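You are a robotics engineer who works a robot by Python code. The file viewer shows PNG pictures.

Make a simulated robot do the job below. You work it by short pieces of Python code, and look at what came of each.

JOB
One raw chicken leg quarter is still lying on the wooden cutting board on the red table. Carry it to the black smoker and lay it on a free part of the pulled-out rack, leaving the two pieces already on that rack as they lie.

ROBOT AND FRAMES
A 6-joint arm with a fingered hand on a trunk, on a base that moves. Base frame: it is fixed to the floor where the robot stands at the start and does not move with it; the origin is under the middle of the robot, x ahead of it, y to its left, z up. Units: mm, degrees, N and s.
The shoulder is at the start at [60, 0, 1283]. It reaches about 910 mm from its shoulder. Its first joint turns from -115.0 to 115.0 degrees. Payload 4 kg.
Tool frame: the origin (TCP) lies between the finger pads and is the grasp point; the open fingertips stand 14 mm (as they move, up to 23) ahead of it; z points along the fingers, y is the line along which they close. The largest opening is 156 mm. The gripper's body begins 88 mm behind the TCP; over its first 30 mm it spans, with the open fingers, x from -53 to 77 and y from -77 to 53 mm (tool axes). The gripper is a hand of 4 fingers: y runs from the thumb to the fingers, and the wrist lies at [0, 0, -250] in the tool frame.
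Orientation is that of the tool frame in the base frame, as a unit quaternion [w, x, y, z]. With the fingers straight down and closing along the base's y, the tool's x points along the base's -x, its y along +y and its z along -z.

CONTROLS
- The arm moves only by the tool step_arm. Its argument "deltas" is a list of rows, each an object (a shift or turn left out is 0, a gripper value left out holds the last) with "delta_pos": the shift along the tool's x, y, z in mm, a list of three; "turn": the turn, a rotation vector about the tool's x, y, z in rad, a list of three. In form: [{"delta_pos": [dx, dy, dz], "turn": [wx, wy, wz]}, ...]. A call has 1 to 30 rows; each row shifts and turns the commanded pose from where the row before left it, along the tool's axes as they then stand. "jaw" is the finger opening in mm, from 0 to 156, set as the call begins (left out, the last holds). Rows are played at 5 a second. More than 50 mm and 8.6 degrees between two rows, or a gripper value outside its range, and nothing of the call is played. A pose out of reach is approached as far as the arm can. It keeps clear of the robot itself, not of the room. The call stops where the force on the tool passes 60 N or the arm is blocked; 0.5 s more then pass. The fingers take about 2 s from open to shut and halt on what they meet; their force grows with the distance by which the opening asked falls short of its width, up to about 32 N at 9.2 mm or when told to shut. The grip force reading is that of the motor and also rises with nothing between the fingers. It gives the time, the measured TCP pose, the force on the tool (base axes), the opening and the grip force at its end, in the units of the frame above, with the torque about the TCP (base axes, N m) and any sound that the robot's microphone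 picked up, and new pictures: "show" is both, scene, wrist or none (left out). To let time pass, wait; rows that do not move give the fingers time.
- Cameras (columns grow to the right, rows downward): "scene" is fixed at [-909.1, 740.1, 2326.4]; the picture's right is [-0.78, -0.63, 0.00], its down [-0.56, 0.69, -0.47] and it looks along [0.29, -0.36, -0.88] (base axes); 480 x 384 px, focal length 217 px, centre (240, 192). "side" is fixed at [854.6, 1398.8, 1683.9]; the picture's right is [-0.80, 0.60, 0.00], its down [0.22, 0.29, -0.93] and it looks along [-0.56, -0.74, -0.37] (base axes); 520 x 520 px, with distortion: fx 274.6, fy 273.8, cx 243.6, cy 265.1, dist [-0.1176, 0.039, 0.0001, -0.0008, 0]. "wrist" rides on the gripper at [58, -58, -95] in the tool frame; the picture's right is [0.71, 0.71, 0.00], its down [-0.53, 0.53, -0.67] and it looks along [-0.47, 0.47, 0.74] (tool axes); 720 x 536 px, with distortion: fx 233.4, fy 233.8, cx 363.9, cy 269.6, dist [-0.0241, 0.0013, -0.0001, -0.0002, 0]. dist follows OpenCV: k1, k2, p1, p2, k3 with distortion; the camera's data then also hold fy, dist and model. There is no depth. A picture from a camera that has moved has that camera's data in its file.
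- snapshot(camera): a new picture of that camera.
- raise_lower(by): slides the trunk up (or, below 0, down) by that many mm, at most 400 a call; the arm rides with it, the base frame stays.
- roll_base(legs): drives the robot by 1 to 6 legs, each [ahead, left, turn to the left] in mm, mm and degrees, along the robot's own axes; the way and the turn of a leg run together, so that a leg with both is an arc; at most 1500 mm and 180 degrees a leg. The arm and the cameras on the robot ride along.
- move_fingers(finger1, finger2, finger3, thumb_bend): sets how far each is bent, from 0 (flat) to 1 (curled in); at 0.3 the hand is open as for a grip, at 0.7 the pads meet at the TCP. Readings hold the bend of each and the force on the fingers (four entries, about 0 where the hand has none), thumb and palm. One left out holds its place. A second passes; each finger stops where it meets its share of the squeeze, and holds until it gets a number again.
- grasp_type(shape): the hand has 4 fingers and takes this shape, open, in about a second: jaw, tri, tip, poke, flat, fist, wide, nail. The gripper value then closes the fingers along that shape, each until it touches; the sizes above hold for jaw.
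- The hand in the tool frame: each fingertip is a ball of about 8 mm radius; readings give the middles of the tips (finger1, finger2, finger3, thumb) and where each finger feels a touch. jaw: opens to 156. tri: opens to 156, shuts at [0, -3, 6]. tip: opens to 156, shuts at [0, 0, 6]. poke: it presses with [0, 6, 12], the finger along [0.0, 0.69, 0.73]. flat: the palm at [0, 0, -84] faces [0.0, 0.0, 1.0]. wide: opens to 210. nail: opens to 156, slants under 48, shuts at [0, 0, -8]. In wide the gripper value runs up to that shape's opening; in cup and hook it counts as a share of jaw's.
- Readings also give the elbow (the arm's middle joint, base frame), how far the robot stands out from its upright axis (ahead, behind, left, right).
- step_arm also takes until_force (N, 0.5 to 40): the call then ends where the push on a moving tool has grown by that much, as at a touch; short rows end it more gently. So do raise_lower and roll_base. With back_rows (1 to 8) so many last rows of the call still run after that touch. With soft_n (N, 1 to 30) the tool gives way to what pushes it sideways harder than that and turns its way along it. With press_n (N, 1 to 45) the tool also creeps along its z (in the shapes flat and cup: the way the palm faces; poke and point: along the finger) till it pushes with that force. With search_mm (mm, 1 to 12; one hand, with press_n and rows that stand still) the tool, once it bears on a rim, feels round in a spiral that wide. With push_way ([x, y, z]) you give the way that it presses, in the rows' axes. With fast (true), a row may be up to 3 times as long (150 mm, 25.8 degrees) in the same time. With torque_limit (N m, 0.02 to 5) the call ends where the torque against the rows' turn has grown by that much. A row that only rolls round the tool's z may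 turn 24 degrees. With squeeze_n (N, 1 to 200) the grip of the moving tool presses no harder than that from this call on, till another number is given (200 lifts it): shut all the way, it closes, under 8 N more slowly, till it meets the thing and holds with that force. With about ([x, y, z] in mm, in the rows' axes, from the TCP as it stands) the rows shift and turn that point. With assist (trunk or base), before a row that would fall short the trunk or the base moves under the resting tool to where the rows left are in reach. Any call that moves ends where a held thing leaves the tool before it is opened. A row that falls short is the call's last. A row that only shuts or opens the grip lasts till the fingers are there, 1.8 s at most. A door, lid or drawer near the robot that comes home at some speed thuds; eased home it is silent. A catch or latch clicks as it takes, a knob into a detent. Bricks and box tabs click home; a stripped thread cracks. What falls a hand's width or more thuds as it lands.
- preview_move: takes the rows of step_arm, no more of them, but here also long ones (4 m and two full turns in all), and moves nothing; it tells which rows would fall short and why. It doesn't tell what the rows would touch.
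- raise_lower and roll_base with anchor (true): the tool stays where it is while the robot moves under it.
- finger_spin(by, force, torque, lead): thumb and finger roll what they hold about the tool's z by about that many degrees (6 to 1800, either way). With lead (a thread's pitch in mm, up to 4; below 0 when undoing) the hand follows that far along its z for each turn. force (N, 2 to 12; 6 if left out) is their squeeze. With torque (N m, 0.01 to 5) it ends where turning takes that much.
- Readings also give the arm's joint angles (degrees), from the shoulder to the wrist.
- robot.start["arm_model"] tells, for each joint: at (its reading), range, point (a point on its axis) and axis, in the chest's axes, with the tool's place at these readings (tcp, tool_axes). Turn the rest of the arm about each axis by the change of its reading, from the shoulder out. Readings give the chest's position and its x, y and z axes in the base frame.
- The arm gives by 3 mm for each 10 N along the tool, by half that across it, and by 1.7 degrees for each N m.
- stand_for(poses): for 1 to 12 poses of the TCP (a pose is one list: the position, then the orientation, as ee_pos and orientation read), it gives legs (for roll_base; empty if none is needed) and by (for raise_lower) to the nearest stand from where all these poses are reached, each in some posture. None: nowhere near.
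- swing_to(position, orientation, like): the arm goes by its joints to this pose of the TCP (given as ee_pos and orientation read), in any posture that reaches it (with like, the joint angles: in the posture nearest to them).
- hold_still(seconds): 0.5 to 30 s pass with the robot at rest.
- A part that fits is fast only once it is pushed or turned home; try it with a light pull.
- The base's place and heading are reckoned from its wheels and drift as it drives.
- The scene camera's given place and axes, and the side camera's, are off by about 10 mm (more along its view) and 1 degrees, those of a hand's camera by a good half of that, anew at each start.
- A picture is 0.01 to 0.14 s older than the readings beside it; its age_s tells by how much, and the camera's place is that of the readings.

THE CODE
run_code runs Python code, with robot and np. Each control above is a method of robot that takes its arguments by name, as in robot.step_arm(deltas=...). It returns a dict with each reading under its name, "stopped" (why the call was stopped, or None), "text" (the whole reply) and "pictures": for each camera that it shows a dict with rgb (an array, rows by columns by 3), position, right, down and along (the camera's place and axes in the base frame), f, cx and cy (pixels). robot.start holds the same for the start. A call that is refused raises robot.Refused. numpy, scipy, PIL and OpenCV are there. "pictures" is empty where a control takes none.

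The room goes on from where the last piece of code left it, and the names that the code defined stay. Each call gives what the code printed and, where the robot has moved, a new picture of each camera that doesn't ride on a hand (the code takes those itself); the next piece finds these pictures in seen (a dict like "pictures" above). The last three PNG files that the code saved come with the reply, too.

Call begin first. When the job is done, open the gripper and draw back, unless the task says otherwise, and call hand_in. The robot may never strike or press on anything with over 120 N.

Request:
begin()

```text
The code runs in /workdir/runs/start0.
time: 0.0
ee_pos: [291.0, 366.0, 1490.3]
orientation: [0.0, -0.001, 1.0, -0.001]
contact_force: [-0.9, 0.3, 0.6]
moment: [0.02, -0.04, 0.01]
finger_gap: 156.0
grip_force: 0.1
shape: jaw
bend: [0.3, 0.3, 0.3, 0.3]
finger forces: [0.1, 0.0, 0.0, 0.0, 0.0, 0.0]
fingertips: [[85.9, 0.1, 6.7], [0.3, 86.2, 6.4], [-85.7, 0.4, 6.5], [0.1, -85.3, 5.9]]
joint angles: [-57.7, 17.0, 0.0, 49.8, 0.0, 113.2, -32.3]
elbow: [130.4, 105.1, 1569.9]
trunk travel left (down, up): [-838.0, 152.0]
robot x, y, heading: [0.4, 1.4, -0.1]
stands out: [386.0, 322.0, 461.0, 371.0]
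chest position: [-0.7, -0.0, 1282.4]
chest axes: [[1.0, 0.0, 0.0002], [0.0, 1.0, 0.0001], [-0.0002, -0.0001, 1.0]]
at 0 s; pictures: scene, side
```

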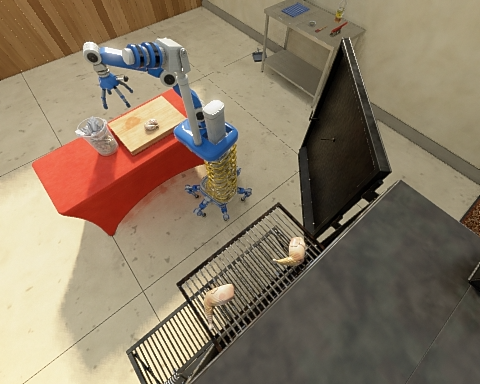

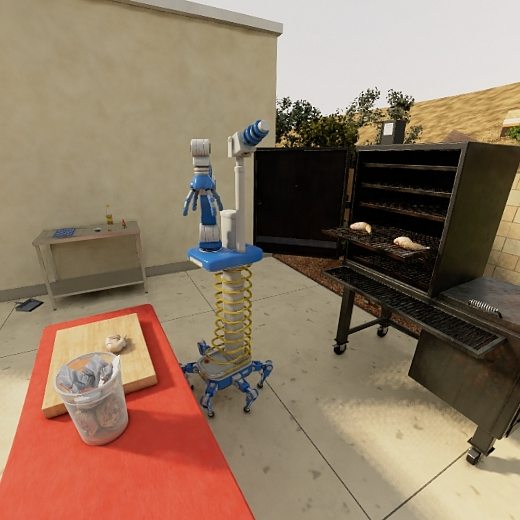

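```python
from PIL import Image
import cv2, json
print(robot.start.keys())
print(robot.start['arm_model'])
for k,v in robot.start['pictures'].items():
    print(k,{a:b for a,b in v.items() if a!='rgb'})
w=robot.snapshot(camera='wrist')
print(w.keys())
wp=w['pictures']['wrist']
print({a:b for a,b in wp.items() if a!='rgb'})
Image.fromarray(wp['rgb']).resize((1440,1072),Image.LANCZOS).save('w.png')
P0=robot.start['pictures']
Image.fromarray(P0['scene']['rgb']).resize((1440,1152),Image.LANCZOS).save('s.png')
Image.fromarray(P0['side']['rgb']).resize((1560,1560),Image.LANCZOS).save('d.png')
```

```text
dict_keys(['stopped', 'text', 'time', 'ee_pos', 'orientation', 'contact_force', 'moment', 'finger_gap', 'grip_force', 'shape', 'bend', 'finger forces', 'fingertips', 'joint angles', 'elbow', 'trunk travel left (down, up)', 'robot x, y, heading', 'stands out', 'chest position', 'chest axes', 'pictures', 'arm_model'])
{'at': [-57.7, 17.02, 0.0, 49.79, -0.01, 113.19, -32.33], 'range': [[-112.0, 112.0], [-18.0, 155.0], [0.0, 0.0], [2.0, 147.0], [-164.0, 164.0], [-115.0, 115.0], [-172.0, 172.0]], 'point': [[60.2, 0.1, -100.0], [60.2, 0.1, 0.0], [74.8, 23.1, 89.0], [127.4, 106.3, 285.9], [174.7, 181.1, 363.5], [291.6, 365.9, 457.2], [291.6, 365.9, 387.2]], 'axis': [[-0.0002, -0.0001, -1.0], [-0.8452, 0.5344, 0.0001], [0.0, 0.0, 0.0], [-0.8452, 0.5344, 0.0001], [0.4913, 0.7769, 0.3937], [-0.8452, 0.5345, 0.0], [0.0, -0.0001, -1.0]], 'slides': [False, False, False, False, False, False, False], 'tcp': [291.6, 365.9, 206.8], 'tool_axes': [[-1.0, -0.0003, 0.0], [-0.0003, 1.0, -0.0001], [0.0, -0.0001, -1.0]]}
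scene {'position': array([-909.1,  740.1, 2326.4]), 'right': array([-0.778 , -0.6283,  0.    ]), 'down': array([-0.5551,  0.6874, -0.4684]), 'along': array([ 0.2943, -0.3644, -0.8835]), 'f': 216.8, 'cx': 240.0, 'cy': 192.0, 'age_s': 0.042}
wrist {'position': array([ 233.3,  308.8, 1585.9]), 'right': array([-7.072e-01,  7.071e-01, -2.000e-04]), 'down': array([0.5262, 0.5265, 0.6677]), 'along': array([ 0.4722,  0.4722, -0.7444]), 'f': 233.4, 'cx': 363.9, 'cy': 269.6, 'fy': 233.8, 'dist': array([-0.0241,  0.0013, -0.0001, -0.0002,  0.    ]), 'model': 'radial', 'age_s': 0.042}
side {'position': array([ 854.6, 1398.8, 1683.9]), 'right': array([-0.7969,  0.6042,  0.    ]), 'down': array([ 0.2209,  0.2914, -0.9307]), 'along': array([-0.5623, -0.7417, -0.3657]), 'f': 274.6, 'cx': 243.6, 'cy': 265.1, 'fy': 273.8, 'dist': array([-1.176e-01,  3.900e-02,  1.000e-04, -8.000e-04,  0.000e+00]), 'model': 'radial', 'age_s': 0.039}
dict_keys(['stopped', 'text', 'taken', 'pictures'])
{'position': array([ 233.3,  308.8, 1585.9]), 'right': array([-7.072e-01,  7.071e-01, -2.000e-04]), 'down': array([0.5262, 0.5265, 0.6677]), 'along': array([ 0.4722,  0.4722, -0.7444]), 'f': 233.4, 'cx': 363.9, 'cy': 269.6, 'fy': 233.8, 'dist': array([-0.0241,  0.0013, -0.0001, -0.0002,  0.    ]), 'model': 'radial', 'age_s': 0.042}
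at 0 s; pictures: w.png, s.png, d.png
```

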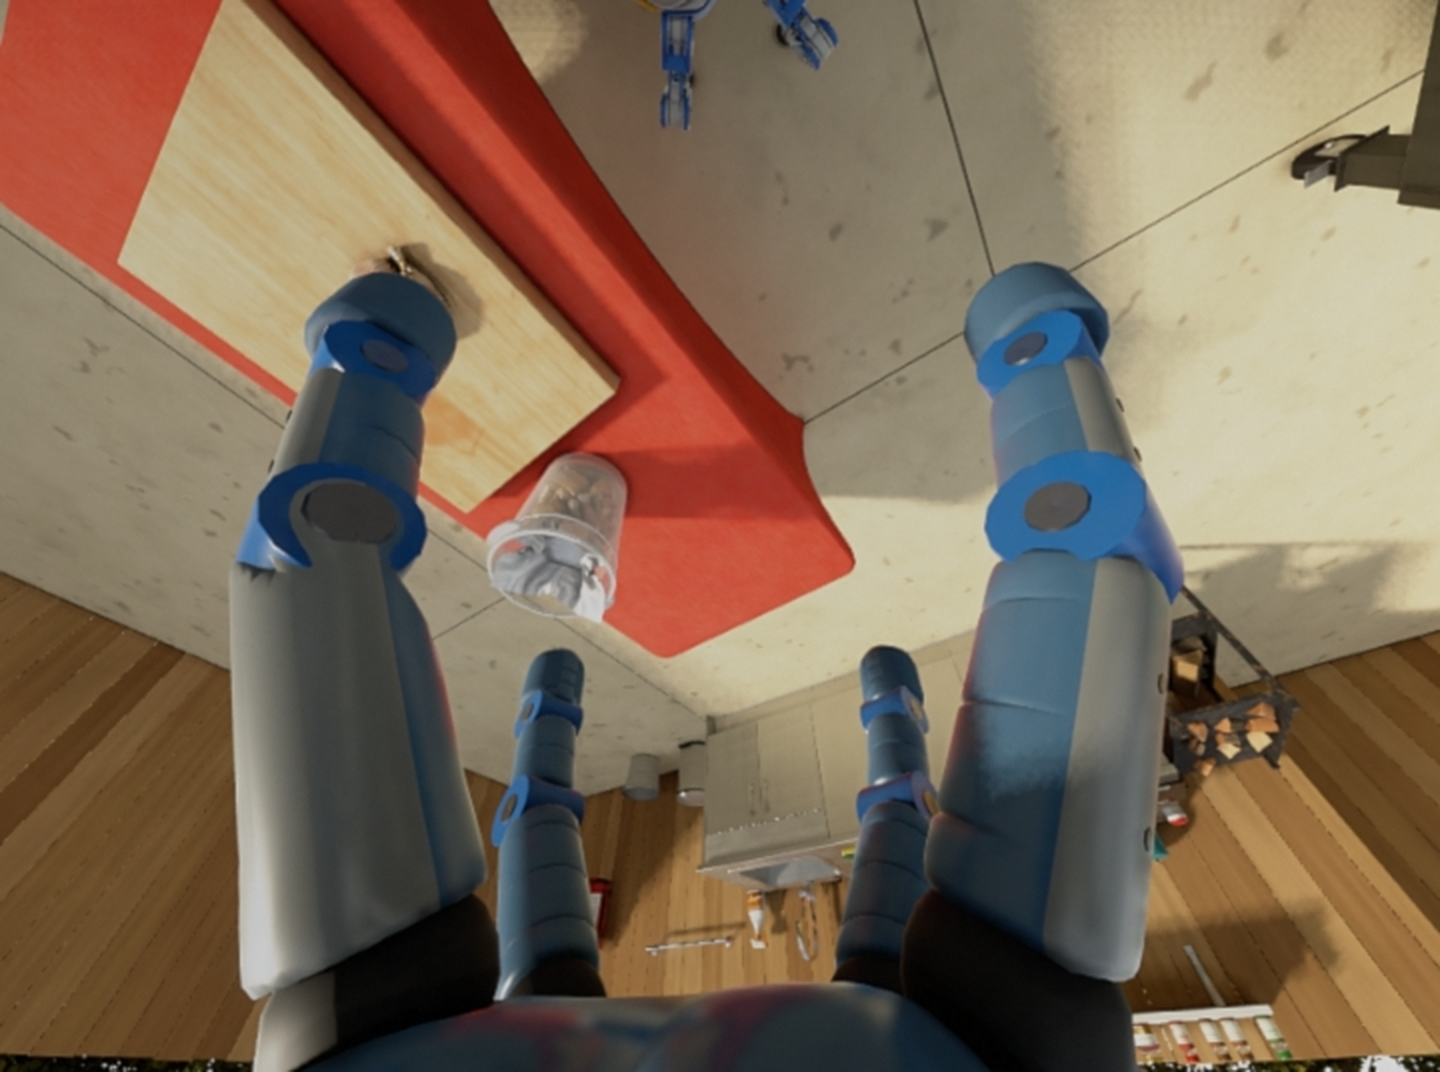

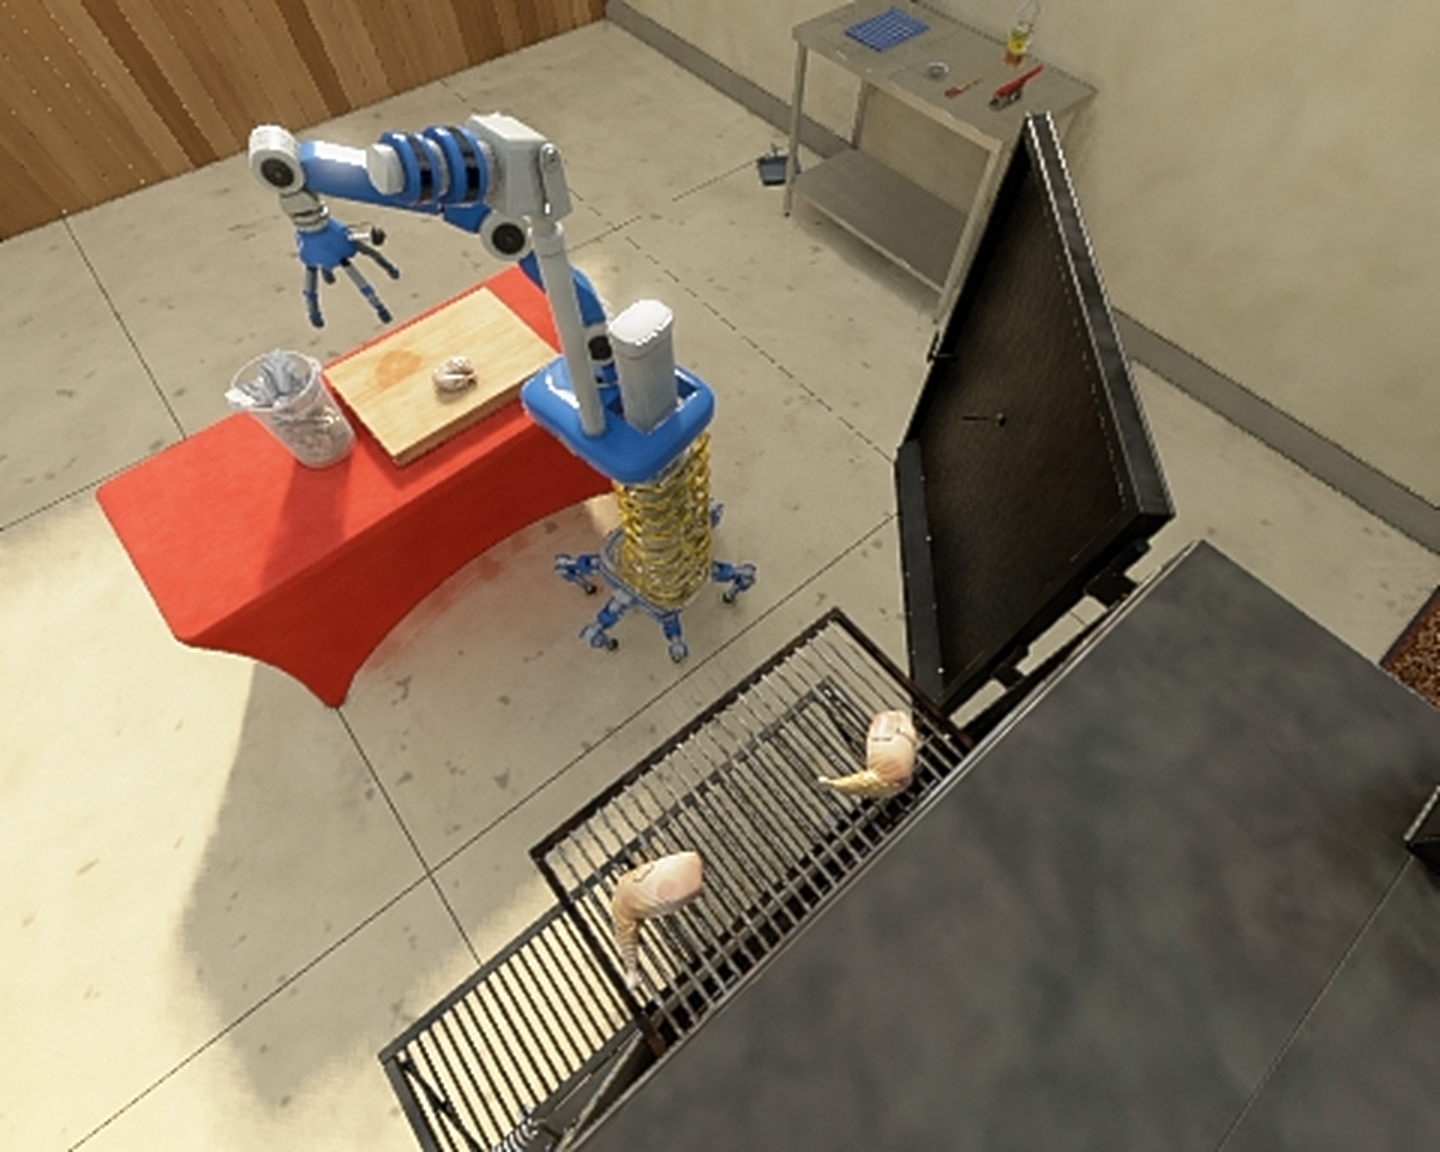

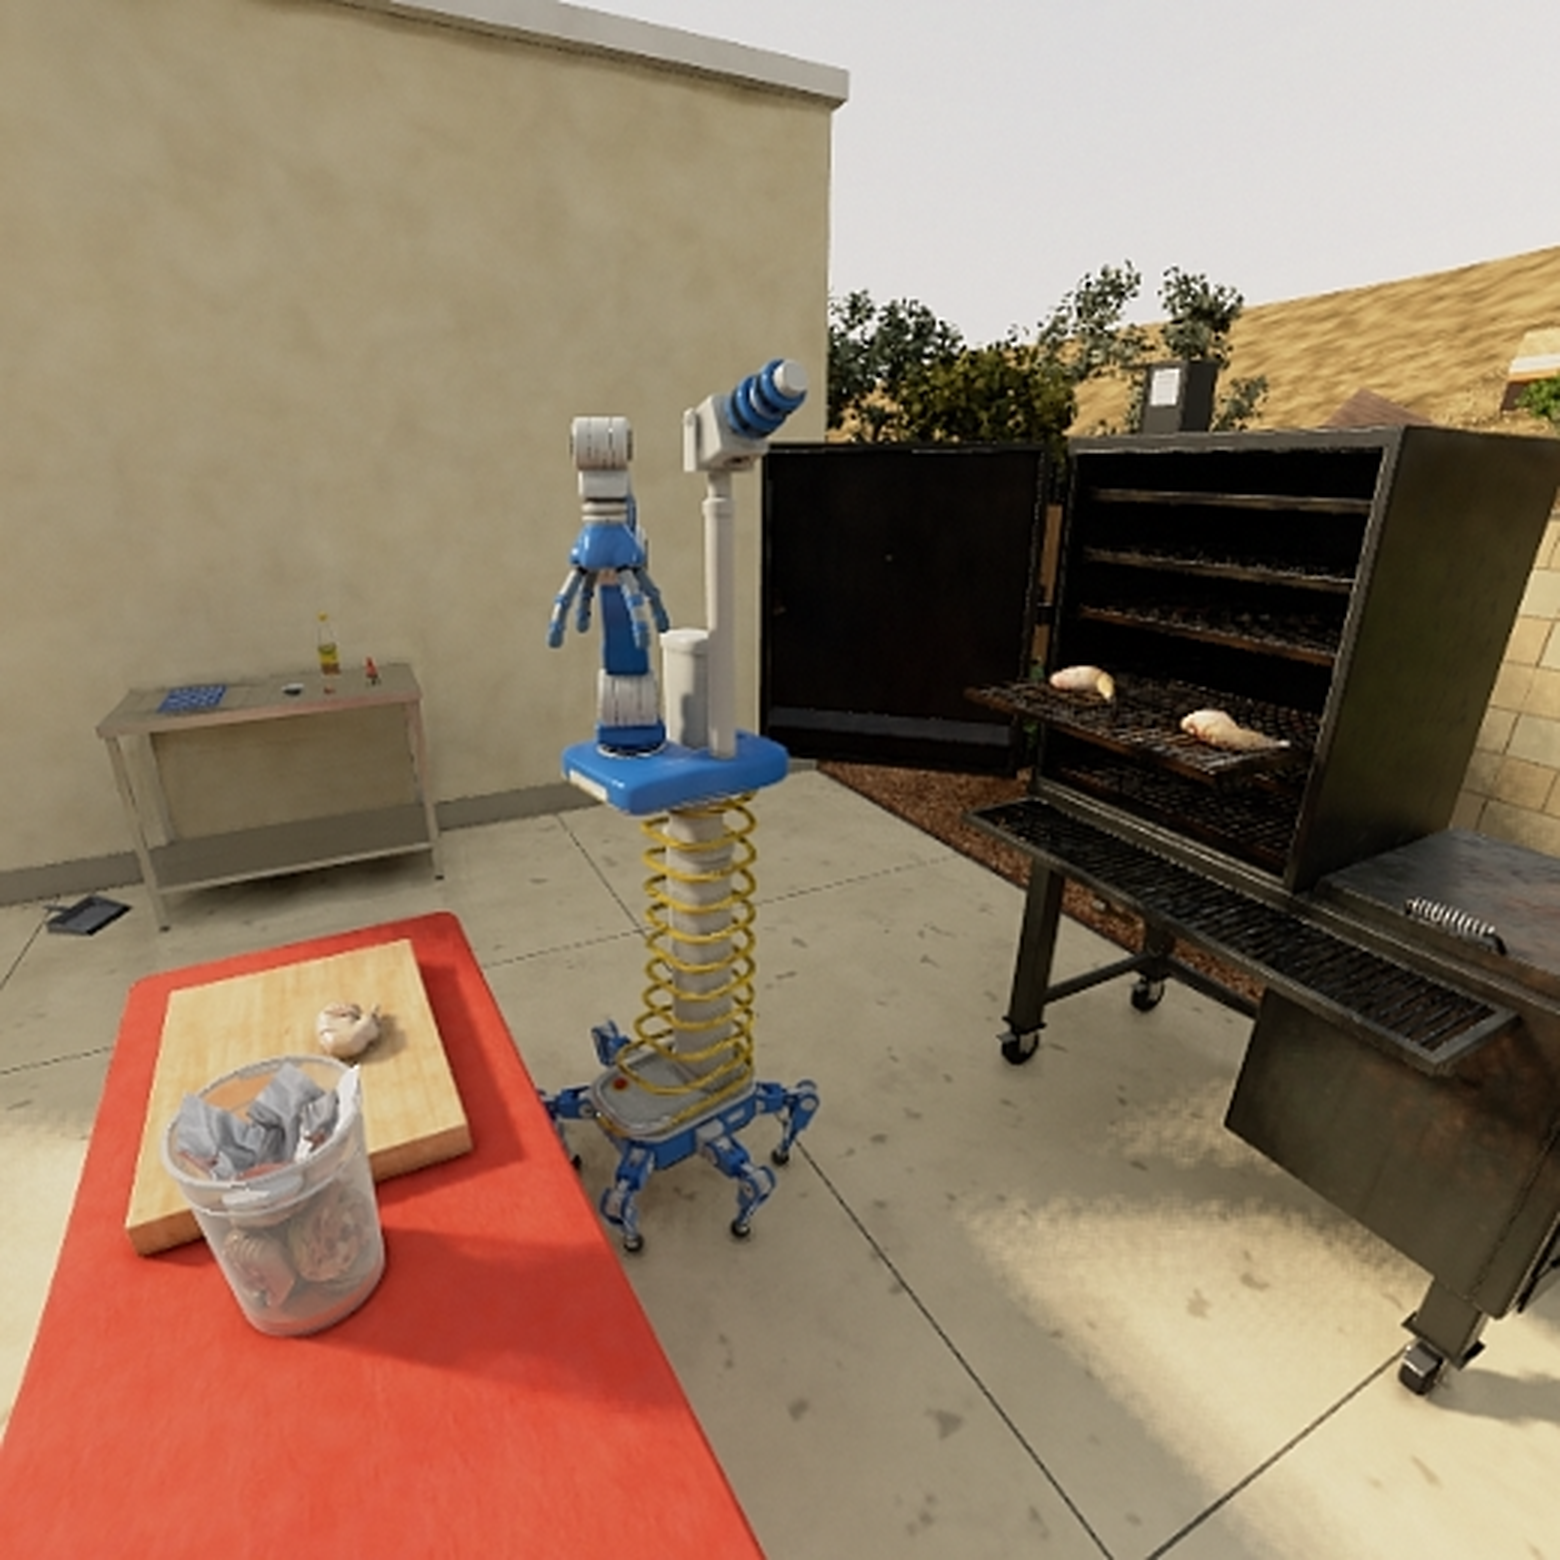

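```python
from scipy.spatial.transform import Rotation as Rot
def Kd(c):
    K=np.array([[c['f'],0,c['cx']],[0,c.get('fy',c['f']),c['cy']],[0,0,1.]])
    d=np.array(c.get('dist',np.zeros(5)),float)
    return K,d
def Rc(c): 
    M=np.array([c['right'],c['down'],c['along']],float)
    U,_,V=np.linalg.svd(M); return U@V
def ray(c,u,v):
    K,d=Kd(c)
    p=cv2.undistortPointsIter(np.array([[[u,v]]],float),K,d,None,None,(cv2.TERM_CRITERIA_COUNT|cv2.TERM_CRITERIA_EPS,100,1e-9))[0,0]
    r=Rc(c).T@np.array([p[0],p[1],1]); return np.array(c['position'],float),r/np.linalg.norm(r)
def proj(c,P):
    K,d=Kd(c)
    P=np.atleast_2d(np.array(P,float))
    q=(Rc(c)@(P-np.array(c['position'])).T).T
    return cv2.projectPoints(q,np.zeros(3),np.zeros(3),K,d)[0][:,0,:]
def tri(*obs):
    A=np.zeros((3,3));b=np.zeros(3);rs=[]
    for c,u,v in obs:
        o,r=ray(c,u,v);M=np.eye(3)-np.outer(r,r);A+=M;b+=M@o;rs.append((o,M))
    p=np.linalg.solve(A,b)
    return p.round(1),[round(float(np.linalg.norm(M@(p-o))),1) for o,M in rs]
def onz(c,u,v,z):
    o,r=ray(c,u,v);return (o+r*(z-o[2])/r[2]).round(1)
S=P0['scene'];D=P0['side'];W0=wp
def s3(x,y): return (S,x/3,y/3)
def d3(x,y): return (D,x/3,y/3)
def w2(x,y,c=None): return (c or W0,x/2,y/2)
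print('chicken',tri(s3(455,374),d3(348,1028)))
print('board near-left',tri(s3(394,457),d3(468,1126),w2(616,378)))
print('board far-left',tri(s3(324,368),d3(126,1228),w2(467,512)))
print('board far-right',tri(s3(484,285),d3(170,992),w2(119,262)))
print('board near right',onz(D,410/3,940/3,800))
print('rack corner A',tri(s3(835,610),d3(966,690)))
print('rack corner B',tri(s3(533,853),d3(1215,775)))
print('chicken A',tri(s3(890,745),d3(1078,680)))
print('chicken B',tri(s3(665,880),d3(1210,725)))
print('shelf corner',tri(s3(381,1057),d3(1445,1068)))
print('shelf corner2',tri(s3(830,680),d3(966,815)))
print('door top out',tri(s3(1035,116),d3(764,447)))
print('door bottom out',tri(s3(897,460),d3(760,755)))
print('smoker top corner',tri(s3(1200,541),d3(1072,438)))
print('bucket top',tri(s3(280,380),d3(262,1120),w2(552,565)))
print('table corner',tri(s3(97,492),w2(668,657)), tri(s3(180,640),w2(855,565)))
```

```text
chicken (array([698.3,  82.5, 804.2]), [7.4, 7.4])
board near-left (array([607.7, 407. , 782.7]), [6.1, 8.2, 4.0])
board far-left (array([1054.4,  340.8,  803.2]), [19.3, 14.5, 16.2])
board far-right (array([ 964.1, -251.2,  798.6]), [15.0, 16.3, 20.0])
board near right [ 513.  -142.3  800. ]
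rack corner A (array([-755.2,  205.1, 1206.1]), [7.3, 7.3])
rack corner B (array([-620.4,  860.5, 1205.7]), [8.1, 8.1])
chicken A (array([-971.2,  370. , 1234.4]), [10.5, 10.5])
chicken B (array([-813.4,  759.3, 1240.4]), [9.9, 9.9])
shelf corner (array([-568.4, 1311.2,  870. ]), [12.3, 12.3])
shelf corner2 (array([-802.5,  203.8,  868.1]), [13.1, 13.1])
door top out (array([-608.1, -394.5, 1772.9]), [10.9, 10.9])
door bottom out (array([-599.7, -398.5,  917. ]), [17.8, 17.8])
smoker top corner (array([-1066. ,   220.1,  1797.7]), [10.2, 10.2])
bucket top (array([861.7, 491.9, 998.1]), [14.2, 7.7, 11.9])
table corner (array([1194.2, 1021.8,  779.5]), [8.8, 8.8]) (array([ 593.2, 1122.4,  753.5]), [3.0, 3.0])
at 0 s; pictures: none, as the robot has not moved
```

```python
def q2R(q): return Rot.from_quat([q[1],q[2],q[3],q[0]])
def R2q(R): 
    q=R.as_quat(); return [float(q[3]),float(q[0]),float(q[1]),float(q[2])]
last=robot.start
def Rdown(yaw): # yaw 0: tool x=-X, y=+Y
    return Rot.from_euler('z',yaw,degrees=True)*Rot.from_matrix(np.diag([-1.,1,-1]))
def rows_to(p,R,p0=None,R0=None,step=40,astep=7):
    p0=np.array(last['ee_pos'],float) if p0 is None else np.array(p0,float)
    R0=q2R(last['orientation']) if R0 is None else R0
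    p=np.array(p,float)
    rv=(R0.inv()*R).as_rotvec()
    n=int(max(1,np.ceil(np.linalg.norm(p-p0)/step),np.ceil(np.degrees(np.linalg.norm(rv))/astep)))
    rows=[];Rk=R0
    for i in range(n):
        rows.append({'delta_pos':[float(x) for x in Rk.inv().apply((p-p0)/n)],'turn':[float(x) for x in rv/n]})
        Rk=Rk*Rot.from_rotvec(rv/n)
    return rows
def rep(r):
    global last
    last=r
    for k in ['stopped','time','ee_pos','orientation','contact_force','moment','finger_gap','grip_force','bend','finger forces','joint angles','robot x, y, heading','chest position']:
        print(' ',k,r.get(k),end=';')
    print()
    return r
def go(p,R,step=40,astep=7,**kw):
    rows=rows_to(p,R,step=step,astep=astep)
    while rows:
        r=robot.step_arm(deltas=rows[:30],**kw); rows=rows[30:]
        rep(r)
        if r['stopped']: break
    return r
def snap(cam,name=None,scale=2,crop=None):
    c=robot.snapshot(camera=cam)['pictures'][cam]
    if name: save(c,name,scale,crop)
    return c
def save(c,name,scale=2,crop=None):
    im=Image.fromarray(c['rgb'])
    if crop: im=im.crop(crop)
    im.resize((im.width*scale,im.height*scale),Image.LANCZOS).save(name)
print(robot.preview_move(deltas=rows_to([560,40,1120],Rdown(0)))['text'])
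print(robot.stand_for(poses=[[698,82,805]+R2q(Rdown(0)),[698,82,1000]+R2q(Rdown(0))])['text'])
for nm,pp in [('tbl near right',(455,912)),('tbl far right',(130,982)),('edge',(620,1260)),('edge',(760,1555))]:
    print(nm,onz(D,pp[0]/3,pp[1]/3,750))
for pp in [(632,1248),(740,1235),(780,1165),(575,1168)]:
    print('wheel',onz(D,pp[0]/3,pp[1]/3,0))
print(onz(W0,805/2,420/2,0),onz(S,335/3,708/3,0))
```

```text
every row is in reach
fingertips at the last pose, as now bent (base frame): [[474.0, 41.0, 1113.0], [560.0, 127.0, 1113.0], [646.0, 40.0, 1113.0], [559.0, -45.0, 1113.0]]
legs: [[75.0, 75.0, 0.0]]
by: -100.0
tbl near right [ 369.3 -291.7  750. ]
tbl far right [1026.  -403.1  750. ]
edge [525.7 728.9 750. ]
edge [ 587.5 1093.3  750. ]
wheel [221.8 178.9   0. ]
wheel [ -5.1 302.3   0. ]
wheel [-224.7  190.4    0. ]
wheel [ 213.3 -123.8    0. ]
[ 615.5 1097.1    0. ] [ 617.5 1089.6    0. ]
at 0 s; pictures: scene, side
```

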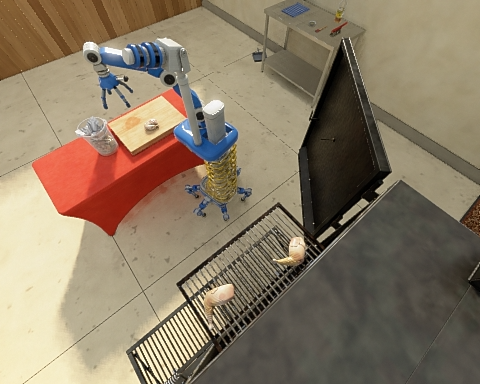

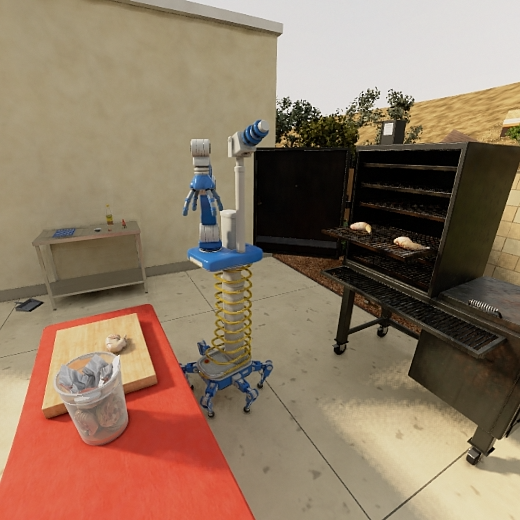

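```python
go([520,100,1350],Rdown(0))
go([620,40,1100],Rdown(0))
W1=snap('wrist','w.png')
```

```text
stopped None;  time 3.1;  ee_pos [519.9, 101.5, 1349.1];  orientation [0.0, -0.001, 1.0, -0.001];  contact_force [-1.1, -0.2, -0.4];  moment [-0.01, -0.03, -0.01];  finger_gap 156.0;  grip_force 0.1;  bend [0.3, 0.3, 0.3, 0.3];  finger forces [0.1, 0.0, 0.1, 0.0, 0.0, 0.1];  joint angles [-12.3, 16.0, 0.0, 75.3, 0.0, 88.7, -77.7];  robot x, y, heading [0.4, 1.4, -0.1];  chest position [-1.1, 0.4, 1284.1];
  stopped None;  time 5.2;  ee_pos [619.8, 36.5, 1101.2];  orientation [0.001, -0.001, 1.0, -0.001];  contact_force [-0.1, 0.9, -0.2];  moment [0.01, 0.0, 0.0];  finger_gap 156.0;  grip_force 0.1;  bend [0.3, 0.3, 0.3, 0.3];  finger forces [0.0, 0.0, 0.0, 0.0, 0.1, 0.0];  joint angles [-3.7, 42.7, 0.0, 75.9, 0.0, 61.4, -86.3];  robot x, y, heading [0.4, 1.4, -0.1];  chest position [-1.5, 0.4, 1284.1];
at 5 s; pictures: scene, side, w.png
```

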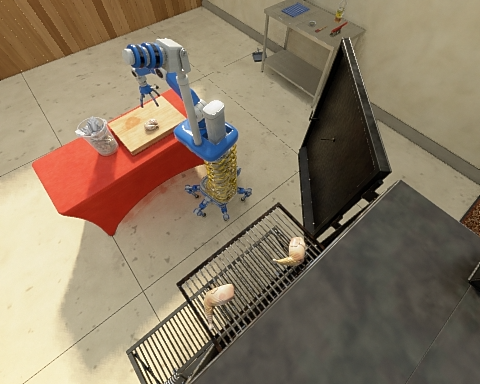

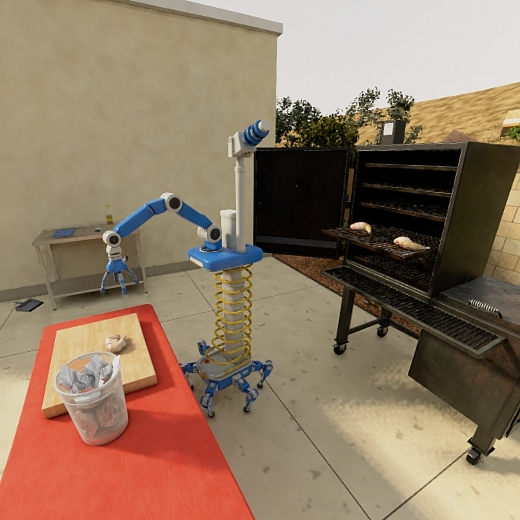

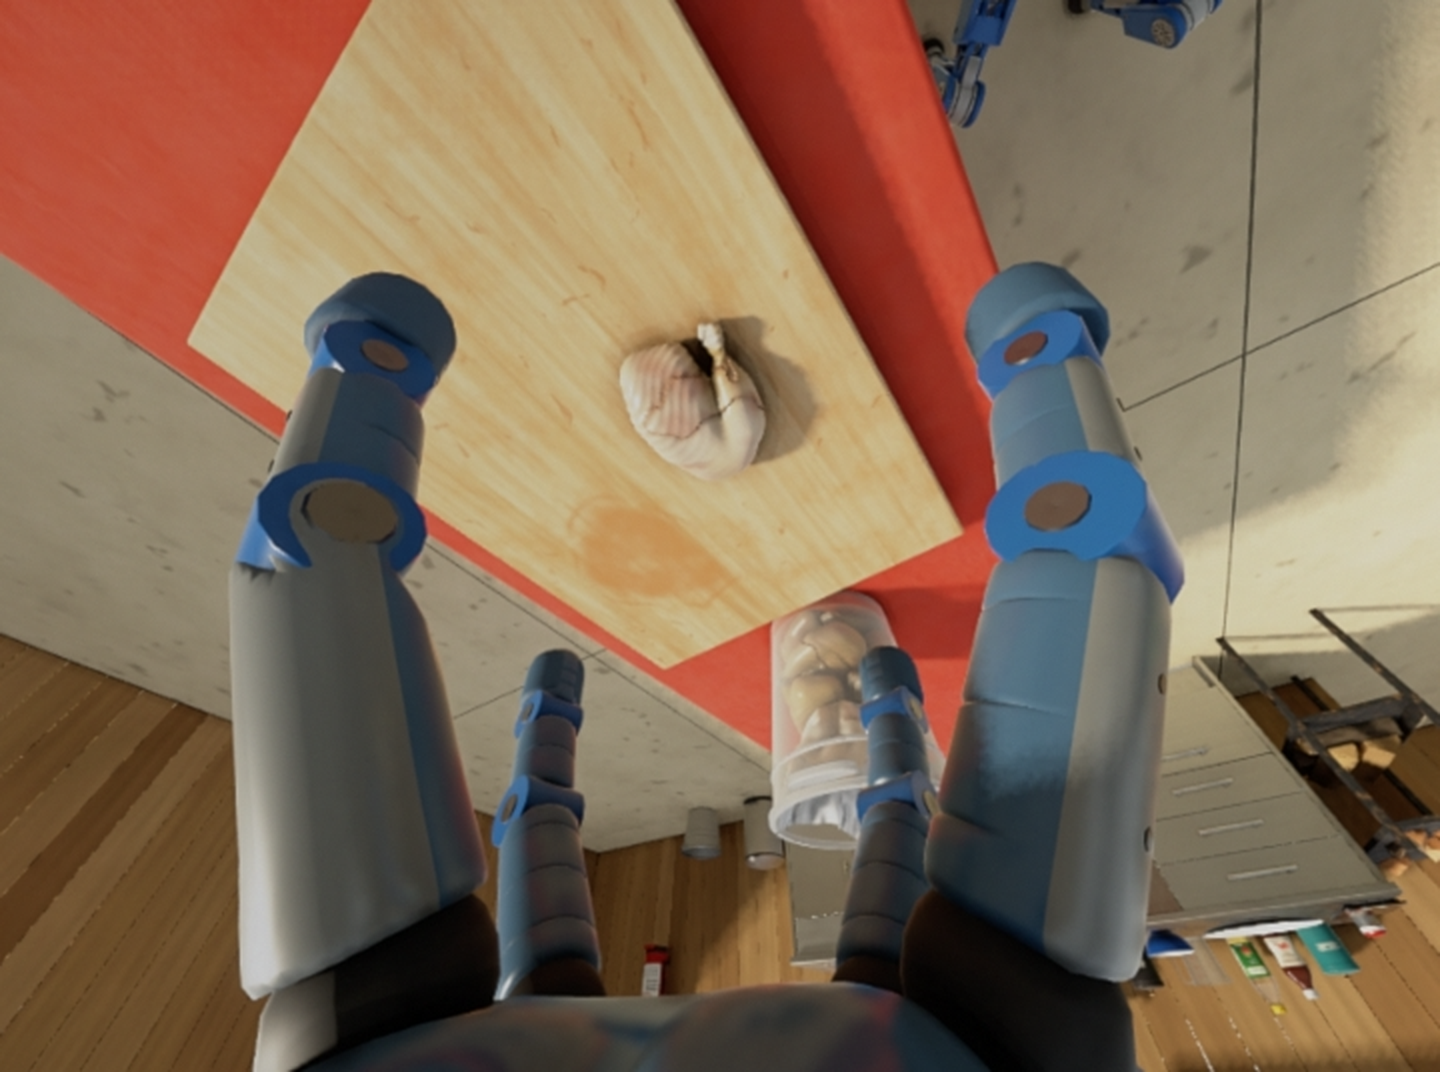

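```python
print(tri(w2(616,378),w2(962,532,W1)),tri(w2(467,512),w2(667,668,W1)),tri(w2(119,262),w2(188,343,W1)))
r=rep(robot.roll_base(legs=[[65,65,0]]))
r=rep(robot.raise_lower(by=-120))
W2=snap('wrist','w2.png')
go([640,20,950],Rdown(0))
W3=snap('wrist','w3.png')
```

```text
(array([611.4, 407.8, 800.1]), [7.1, 7.1]) (array([1065.9,  352.5,  804.5]), [3.2, 3.2]) (array([1015. , -269.2,  769.7]), [1.2, 1.2])
  stopped None;  time 7.4;  ee_pos [686.5, 105.4, 1100.1];  orientation [0.0, -0.002, 1.0, 0.0];  contact_force [-0.5, 0.8, 0.4];  moment [-0.05, 0.03, 0.0];  finger_gap 156.0;  grip_force 0.0;  bend [0.3, 0.3, 0.3, 0.3];  finger forces [0.0, 0.0, 0.0, 0.1, 0.0, 0.1];  joint angles [-3.7, 42.6, 0.0, 76.0, 0.0, 61.3, -86.3];  robot x, y, heading [63.5, 65.1, -0.0];  chest position [67.1, 66.4, 1282.8];
  stopped None;  time 9.5;  ee_pos [686.0, 100.4, 981.2];  orientation [0.0, -0.001, 1.0, 0.001];  contact_force [0.3, -0.4, -0.2];  moment [-0.04, 0.02, 0.0];  finger_gap 156.0;  grip_force 0.1;  bend [0.3, 0.3, 0.3, 0.3];  finger forces [0.0, 0.0, 0.0, 0.0, 0.1, 0.0];  joint angles [-3.7, 42.6, 0.0, 75.9, 0.0, 61.4, -86.3];  robot x, y, heading [63.5, 65.0, -0.0];  chest position [65.6, 62.3, 1163.0];
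  stopped None;  time 11.3;  ee_pos [641.7, 19.3, 949.5];  orientation [0.0, -0.001, 1.0, 0.001];  contact_force [0.1, 0.0, 0.1];  moment [0.03, -0.03, 0.02];  finger_gap 156.0;  grip_force 0.0;  bend [0.3, 0.3, 0.3, 0.3];  finger forces [0.0, 0.1, 0.0, 0.0, 0.0, 0.1];  joint angles [5.1, 37.6, 0.0, 90.2, 0.0, 52.2, -95.1];  robot x, y, heading [63.5, 64.9, -0.0];  chest position [65.4, 62.2, 1163.0];
at 11 s; pictures: scene, side, w2.png, w3.png
```

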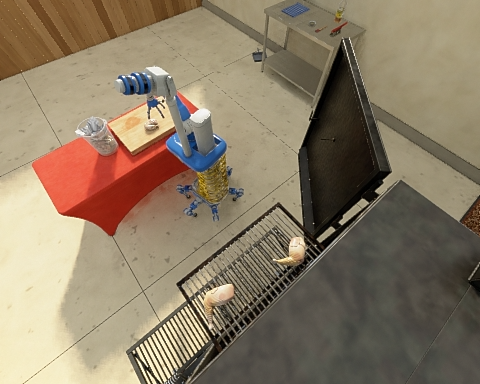

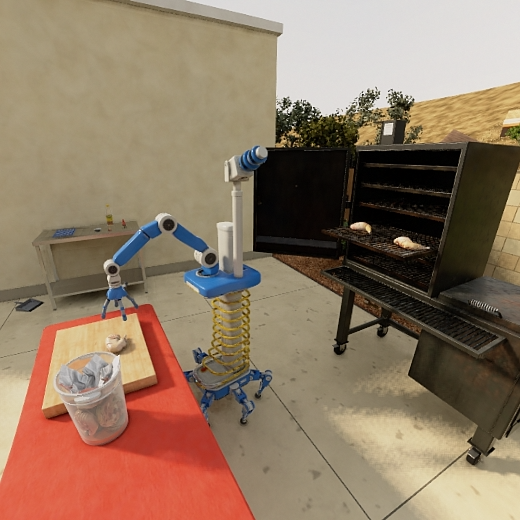

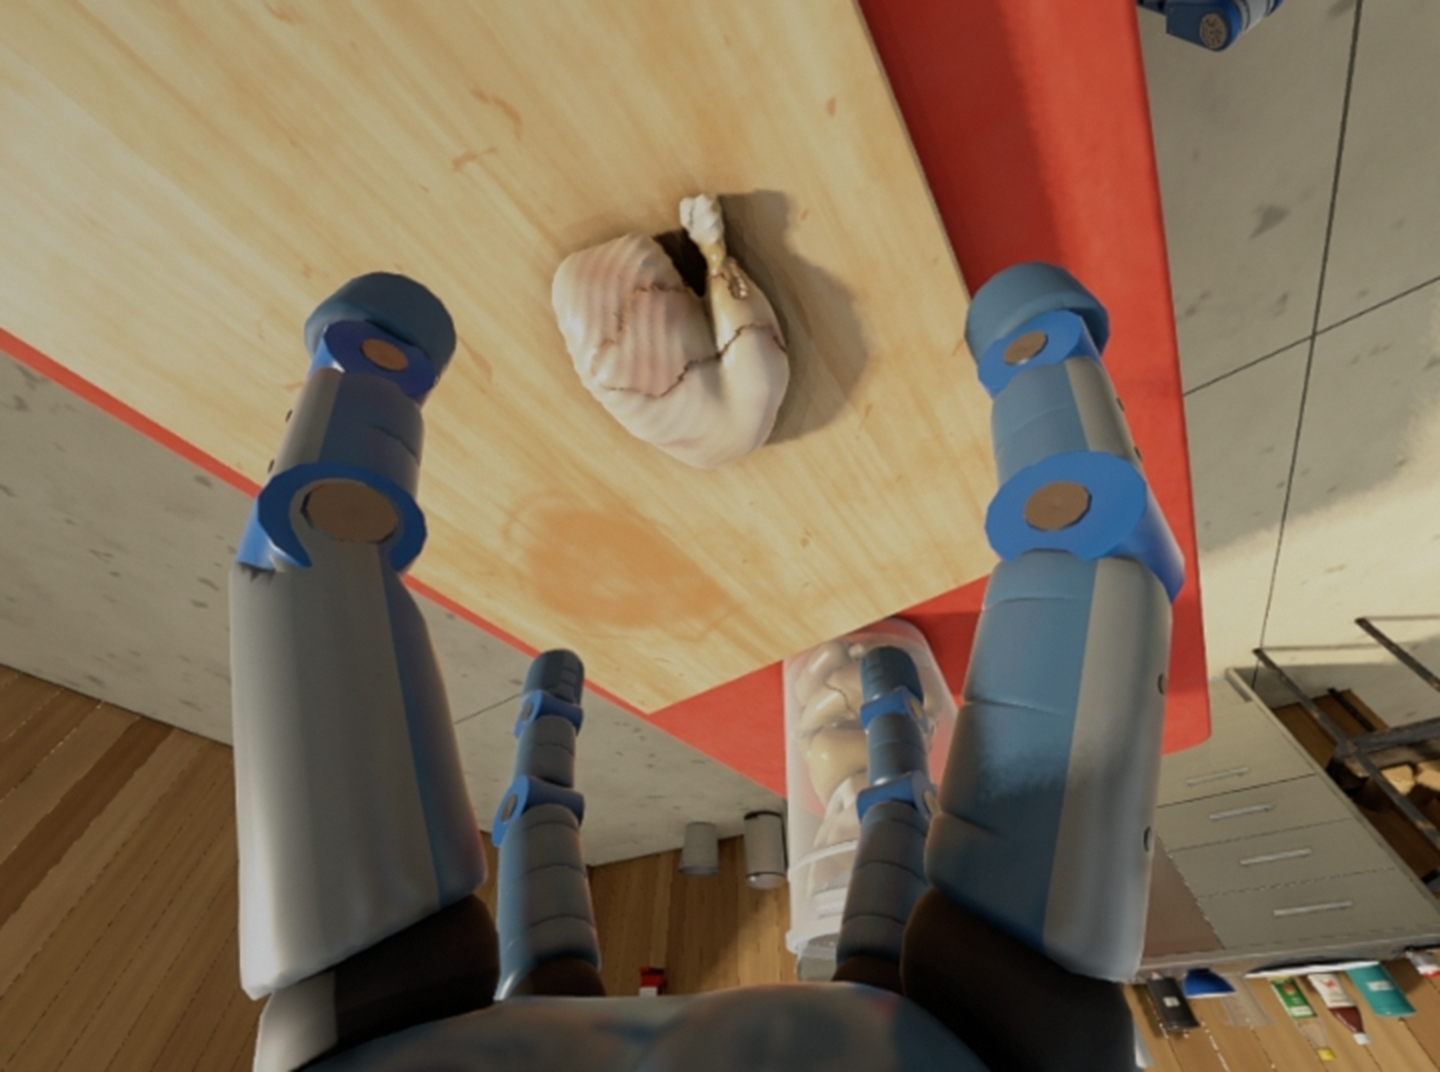

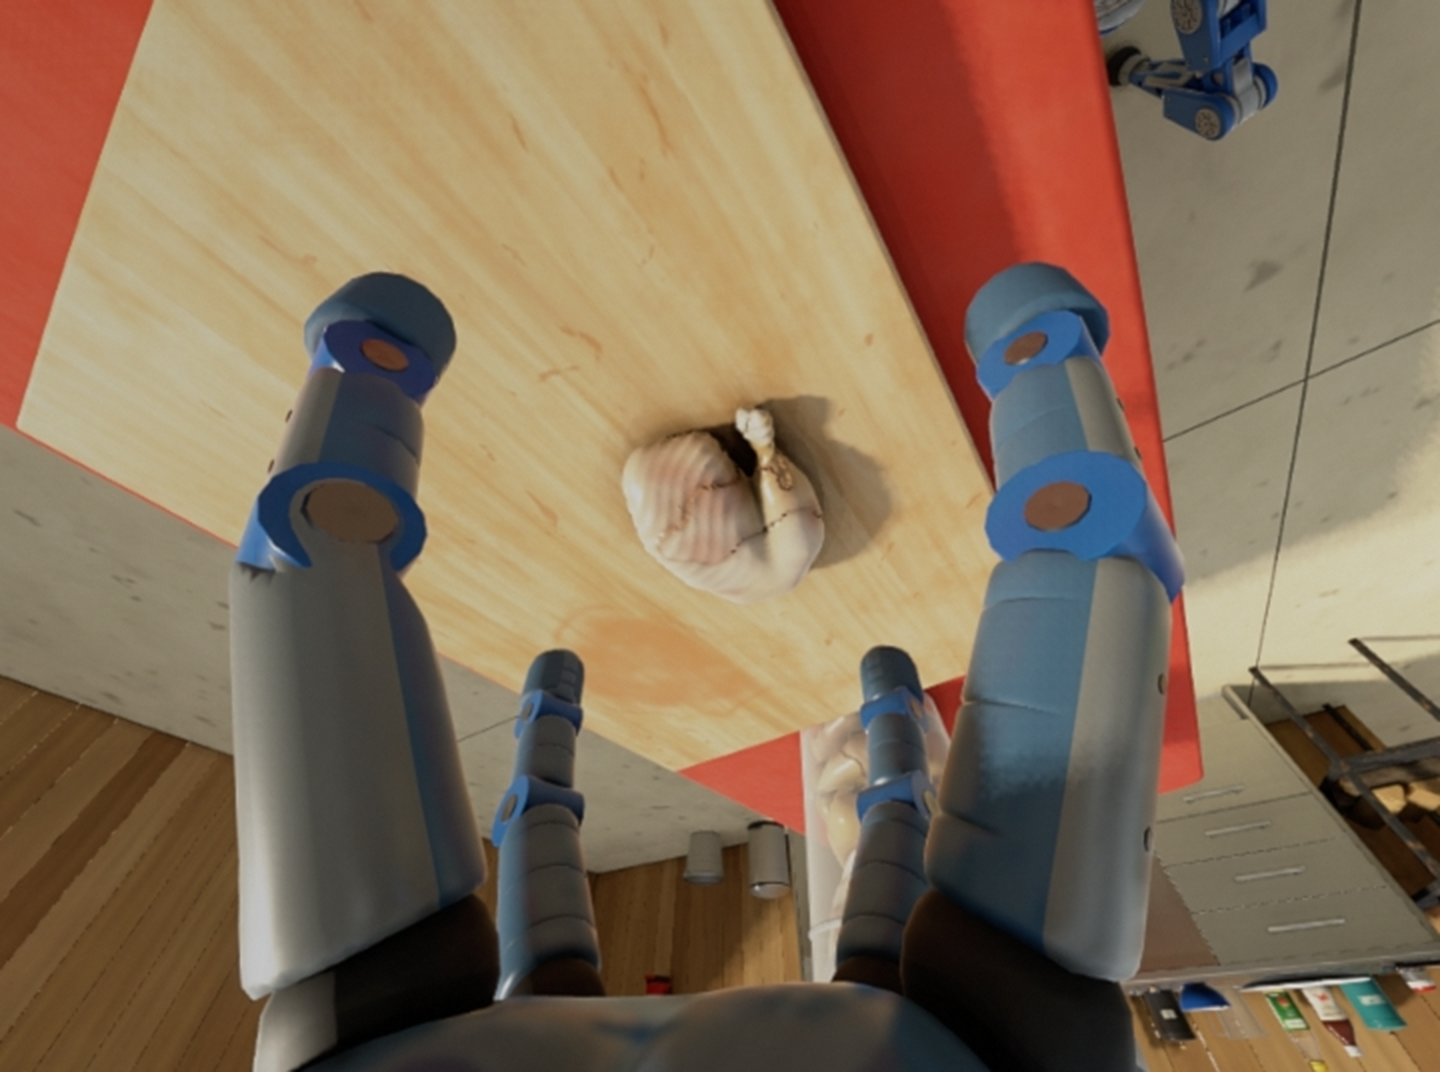

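```python
def T(a,b): return tri(w2(*a,W2),w2(*b,W3))
print('spot',T((831,105),(869,339)))
print('mark',T((519,130),(598,357)))
print('mark',T((457,163),(543,377)))
print('corner',T((650,713),(680,771)))
print('bone',T((701,212),(756,423)))
print('vein',T((738,285),(785,477)))
print('vein2',T((640,289),(704,486)))
print('vein3',T((660,396),(718,564)))
print('vein4',T((745,327),(797,510)))
def ortho(c,z,x0,x1,y0,y1,res=0.4,grid=20):
    xs=np.arange(x1,x0,-res);ys=np.arange(y1,y0,-res)
    X,Y=np.meshgrid(xs,ys,indexing='ij')
    P=np.stack([X.ravel(),Y.ravel(),np.full(X.size,z)],1)
    K,d=Kd(c);q=(Rc(c)@(P-np.array(c['position'])).T).T
    a=q[:,0]/q[:,2];b=q[:,1]/q[:,2];r2=a*a+b*b;f=1+d[0]*r2+d[1]*r2*r2
    u=(K[0,0]*a*f+K[0,2]).reshape(X.shape).astype(np.float32);v=(K[1,1]*b*f+K[1,2]).reshape(X.shape).astype(np.float32)
    im=cv2.remap(c['rgb'],u,v,cv2.INTER_CUBIC).copy()
    for x in np.arange(np.ceil(x0/grid)*grid,x1,grid):
        i=int((x1-x)/res);cv2.line(im,(0,i),(im.shape[1],i),(0,120,255),1) if grid else None;cv2.putText(im,str(int(x)),(2,i-2),0,0.4,(0,0,255),1)
    for y in np.arange(np.ceil(y0/grid)*grid,y1,grid):
        j=int((y1-y)/res);cv2.line(im,(j,0),(j,im.shape[0]),(0,120,255),1);cv2.putText(im,str(int(y)),(j+2,12),0,0.4,(0,0,255),1)
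    return im
Image.fromarray(np.hstack([ortho(c,815,600,830,-10,220) for c in (W2,W3)])).save('o.png')
```

```text
spot (array([591.9,  70. , 805.2]), [0.3, 0.3])
mark (array([694.9, -21. , 807.3]), [0.8, 0.8])
mark (array([725.5, -35.7, 805.8]), [0.5, 0.5])
corner (array([1027.6,  325.6,  824.4]), [1.2, 1.2])
bone (array([657.9,  56.2, 824.4]), [0.2, 0.2])
vein (array([665.6,  87.7, 833.7]), [0.1, 0.1])
vein2 (array([696.6,  55.8, 843.4]), [0.4, 0.4])
vein3 (array([723.4,  92.3, 857.5]), [0.7, 0.7])
vein4 (array([672.5, 101.9, 844.8]), [1.9, 1.9])
at 11 s; pictures: o.png
```

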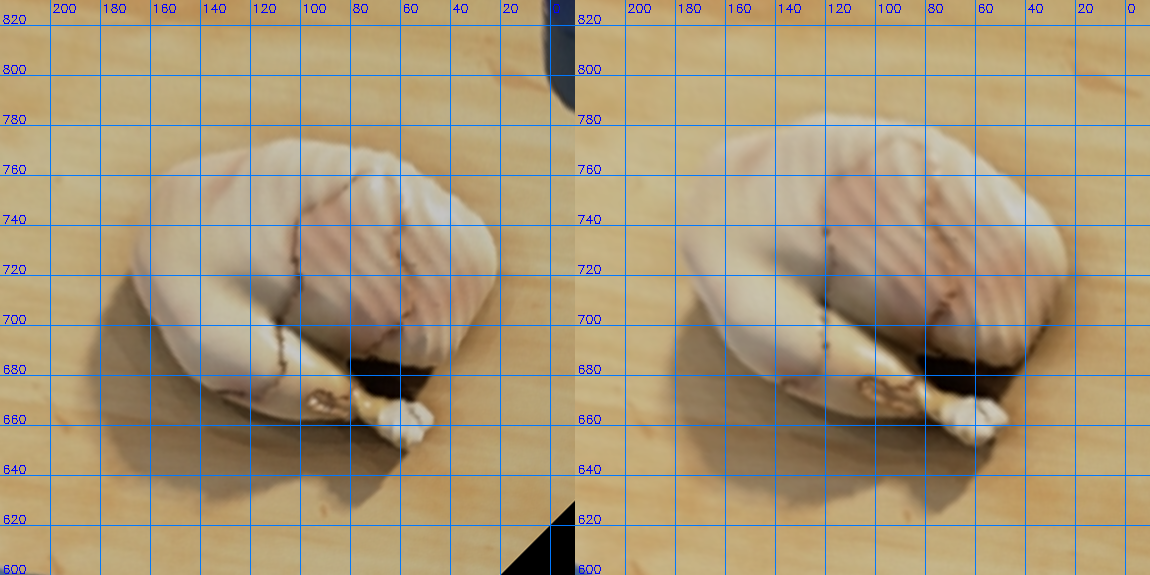

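```python
go([705,100,945],Rdown(-90),astep=8)
W4=snap('wrist','w4.png')
go([725,100,945],Rdown(-179),astep=8)
W5=snap('wrist','w5.png')
Image.fromarray(np.vstack([np.hstack([ortho(c,828,620,810,0,190,0.35) for c in cc]) for cc in ((W2,W3),(W4,W5))])).save('o.png')
```

```text
stopped None;  time 14.1;  ee_pos [702.1, 102.9, 944.1];  orientation [0.001, 0.71, 0.705, -0.003];  contact_force [-0.5, -0.9, -0.1];  moment [0.01, 0.01, 0.02];  finger_gap 156.0;  grip_force 0.1;  bend [0.3, 0.3, 0.3, 0.3];  finger forces [0.0, 0.0, 0.0, 0.0, 0.1, 0.0];  joint angles [-3.8, 48.8, 0.0, 71.4, -0.4, 59.9, 4.6];  robot x, y, heading [63.5, 64.9, -0.0];  chest position [65.8, 62.5, 1163.0];
  stopped None;  time 16.9;  ee_pos [726.4, 99.9, 946.1];  orientation [0.0, 1.0, 0.01, 0.001];  contact_force [-0.2, 0.3, 0.4];  moment [0.0, -0.01, 0.05];  finger_gap 156.0;  grip_force 0.0;  bend [0.3, 0.3, 0.3, 0.3];  finger forces [0.0, 0.0, 0.1, 0.0, 0.1, 0.0];  joint angles [-3.2, 53.4, 0.0, 62.8, -0.1, 63.6, 92.2];  robot x, y, heading [63.5, 65.0, -0.0];  chest position [65.6, 62.7, 1163.0];
at 17 s; pictures: scene, side, w4.png, w5.png, o.png
```

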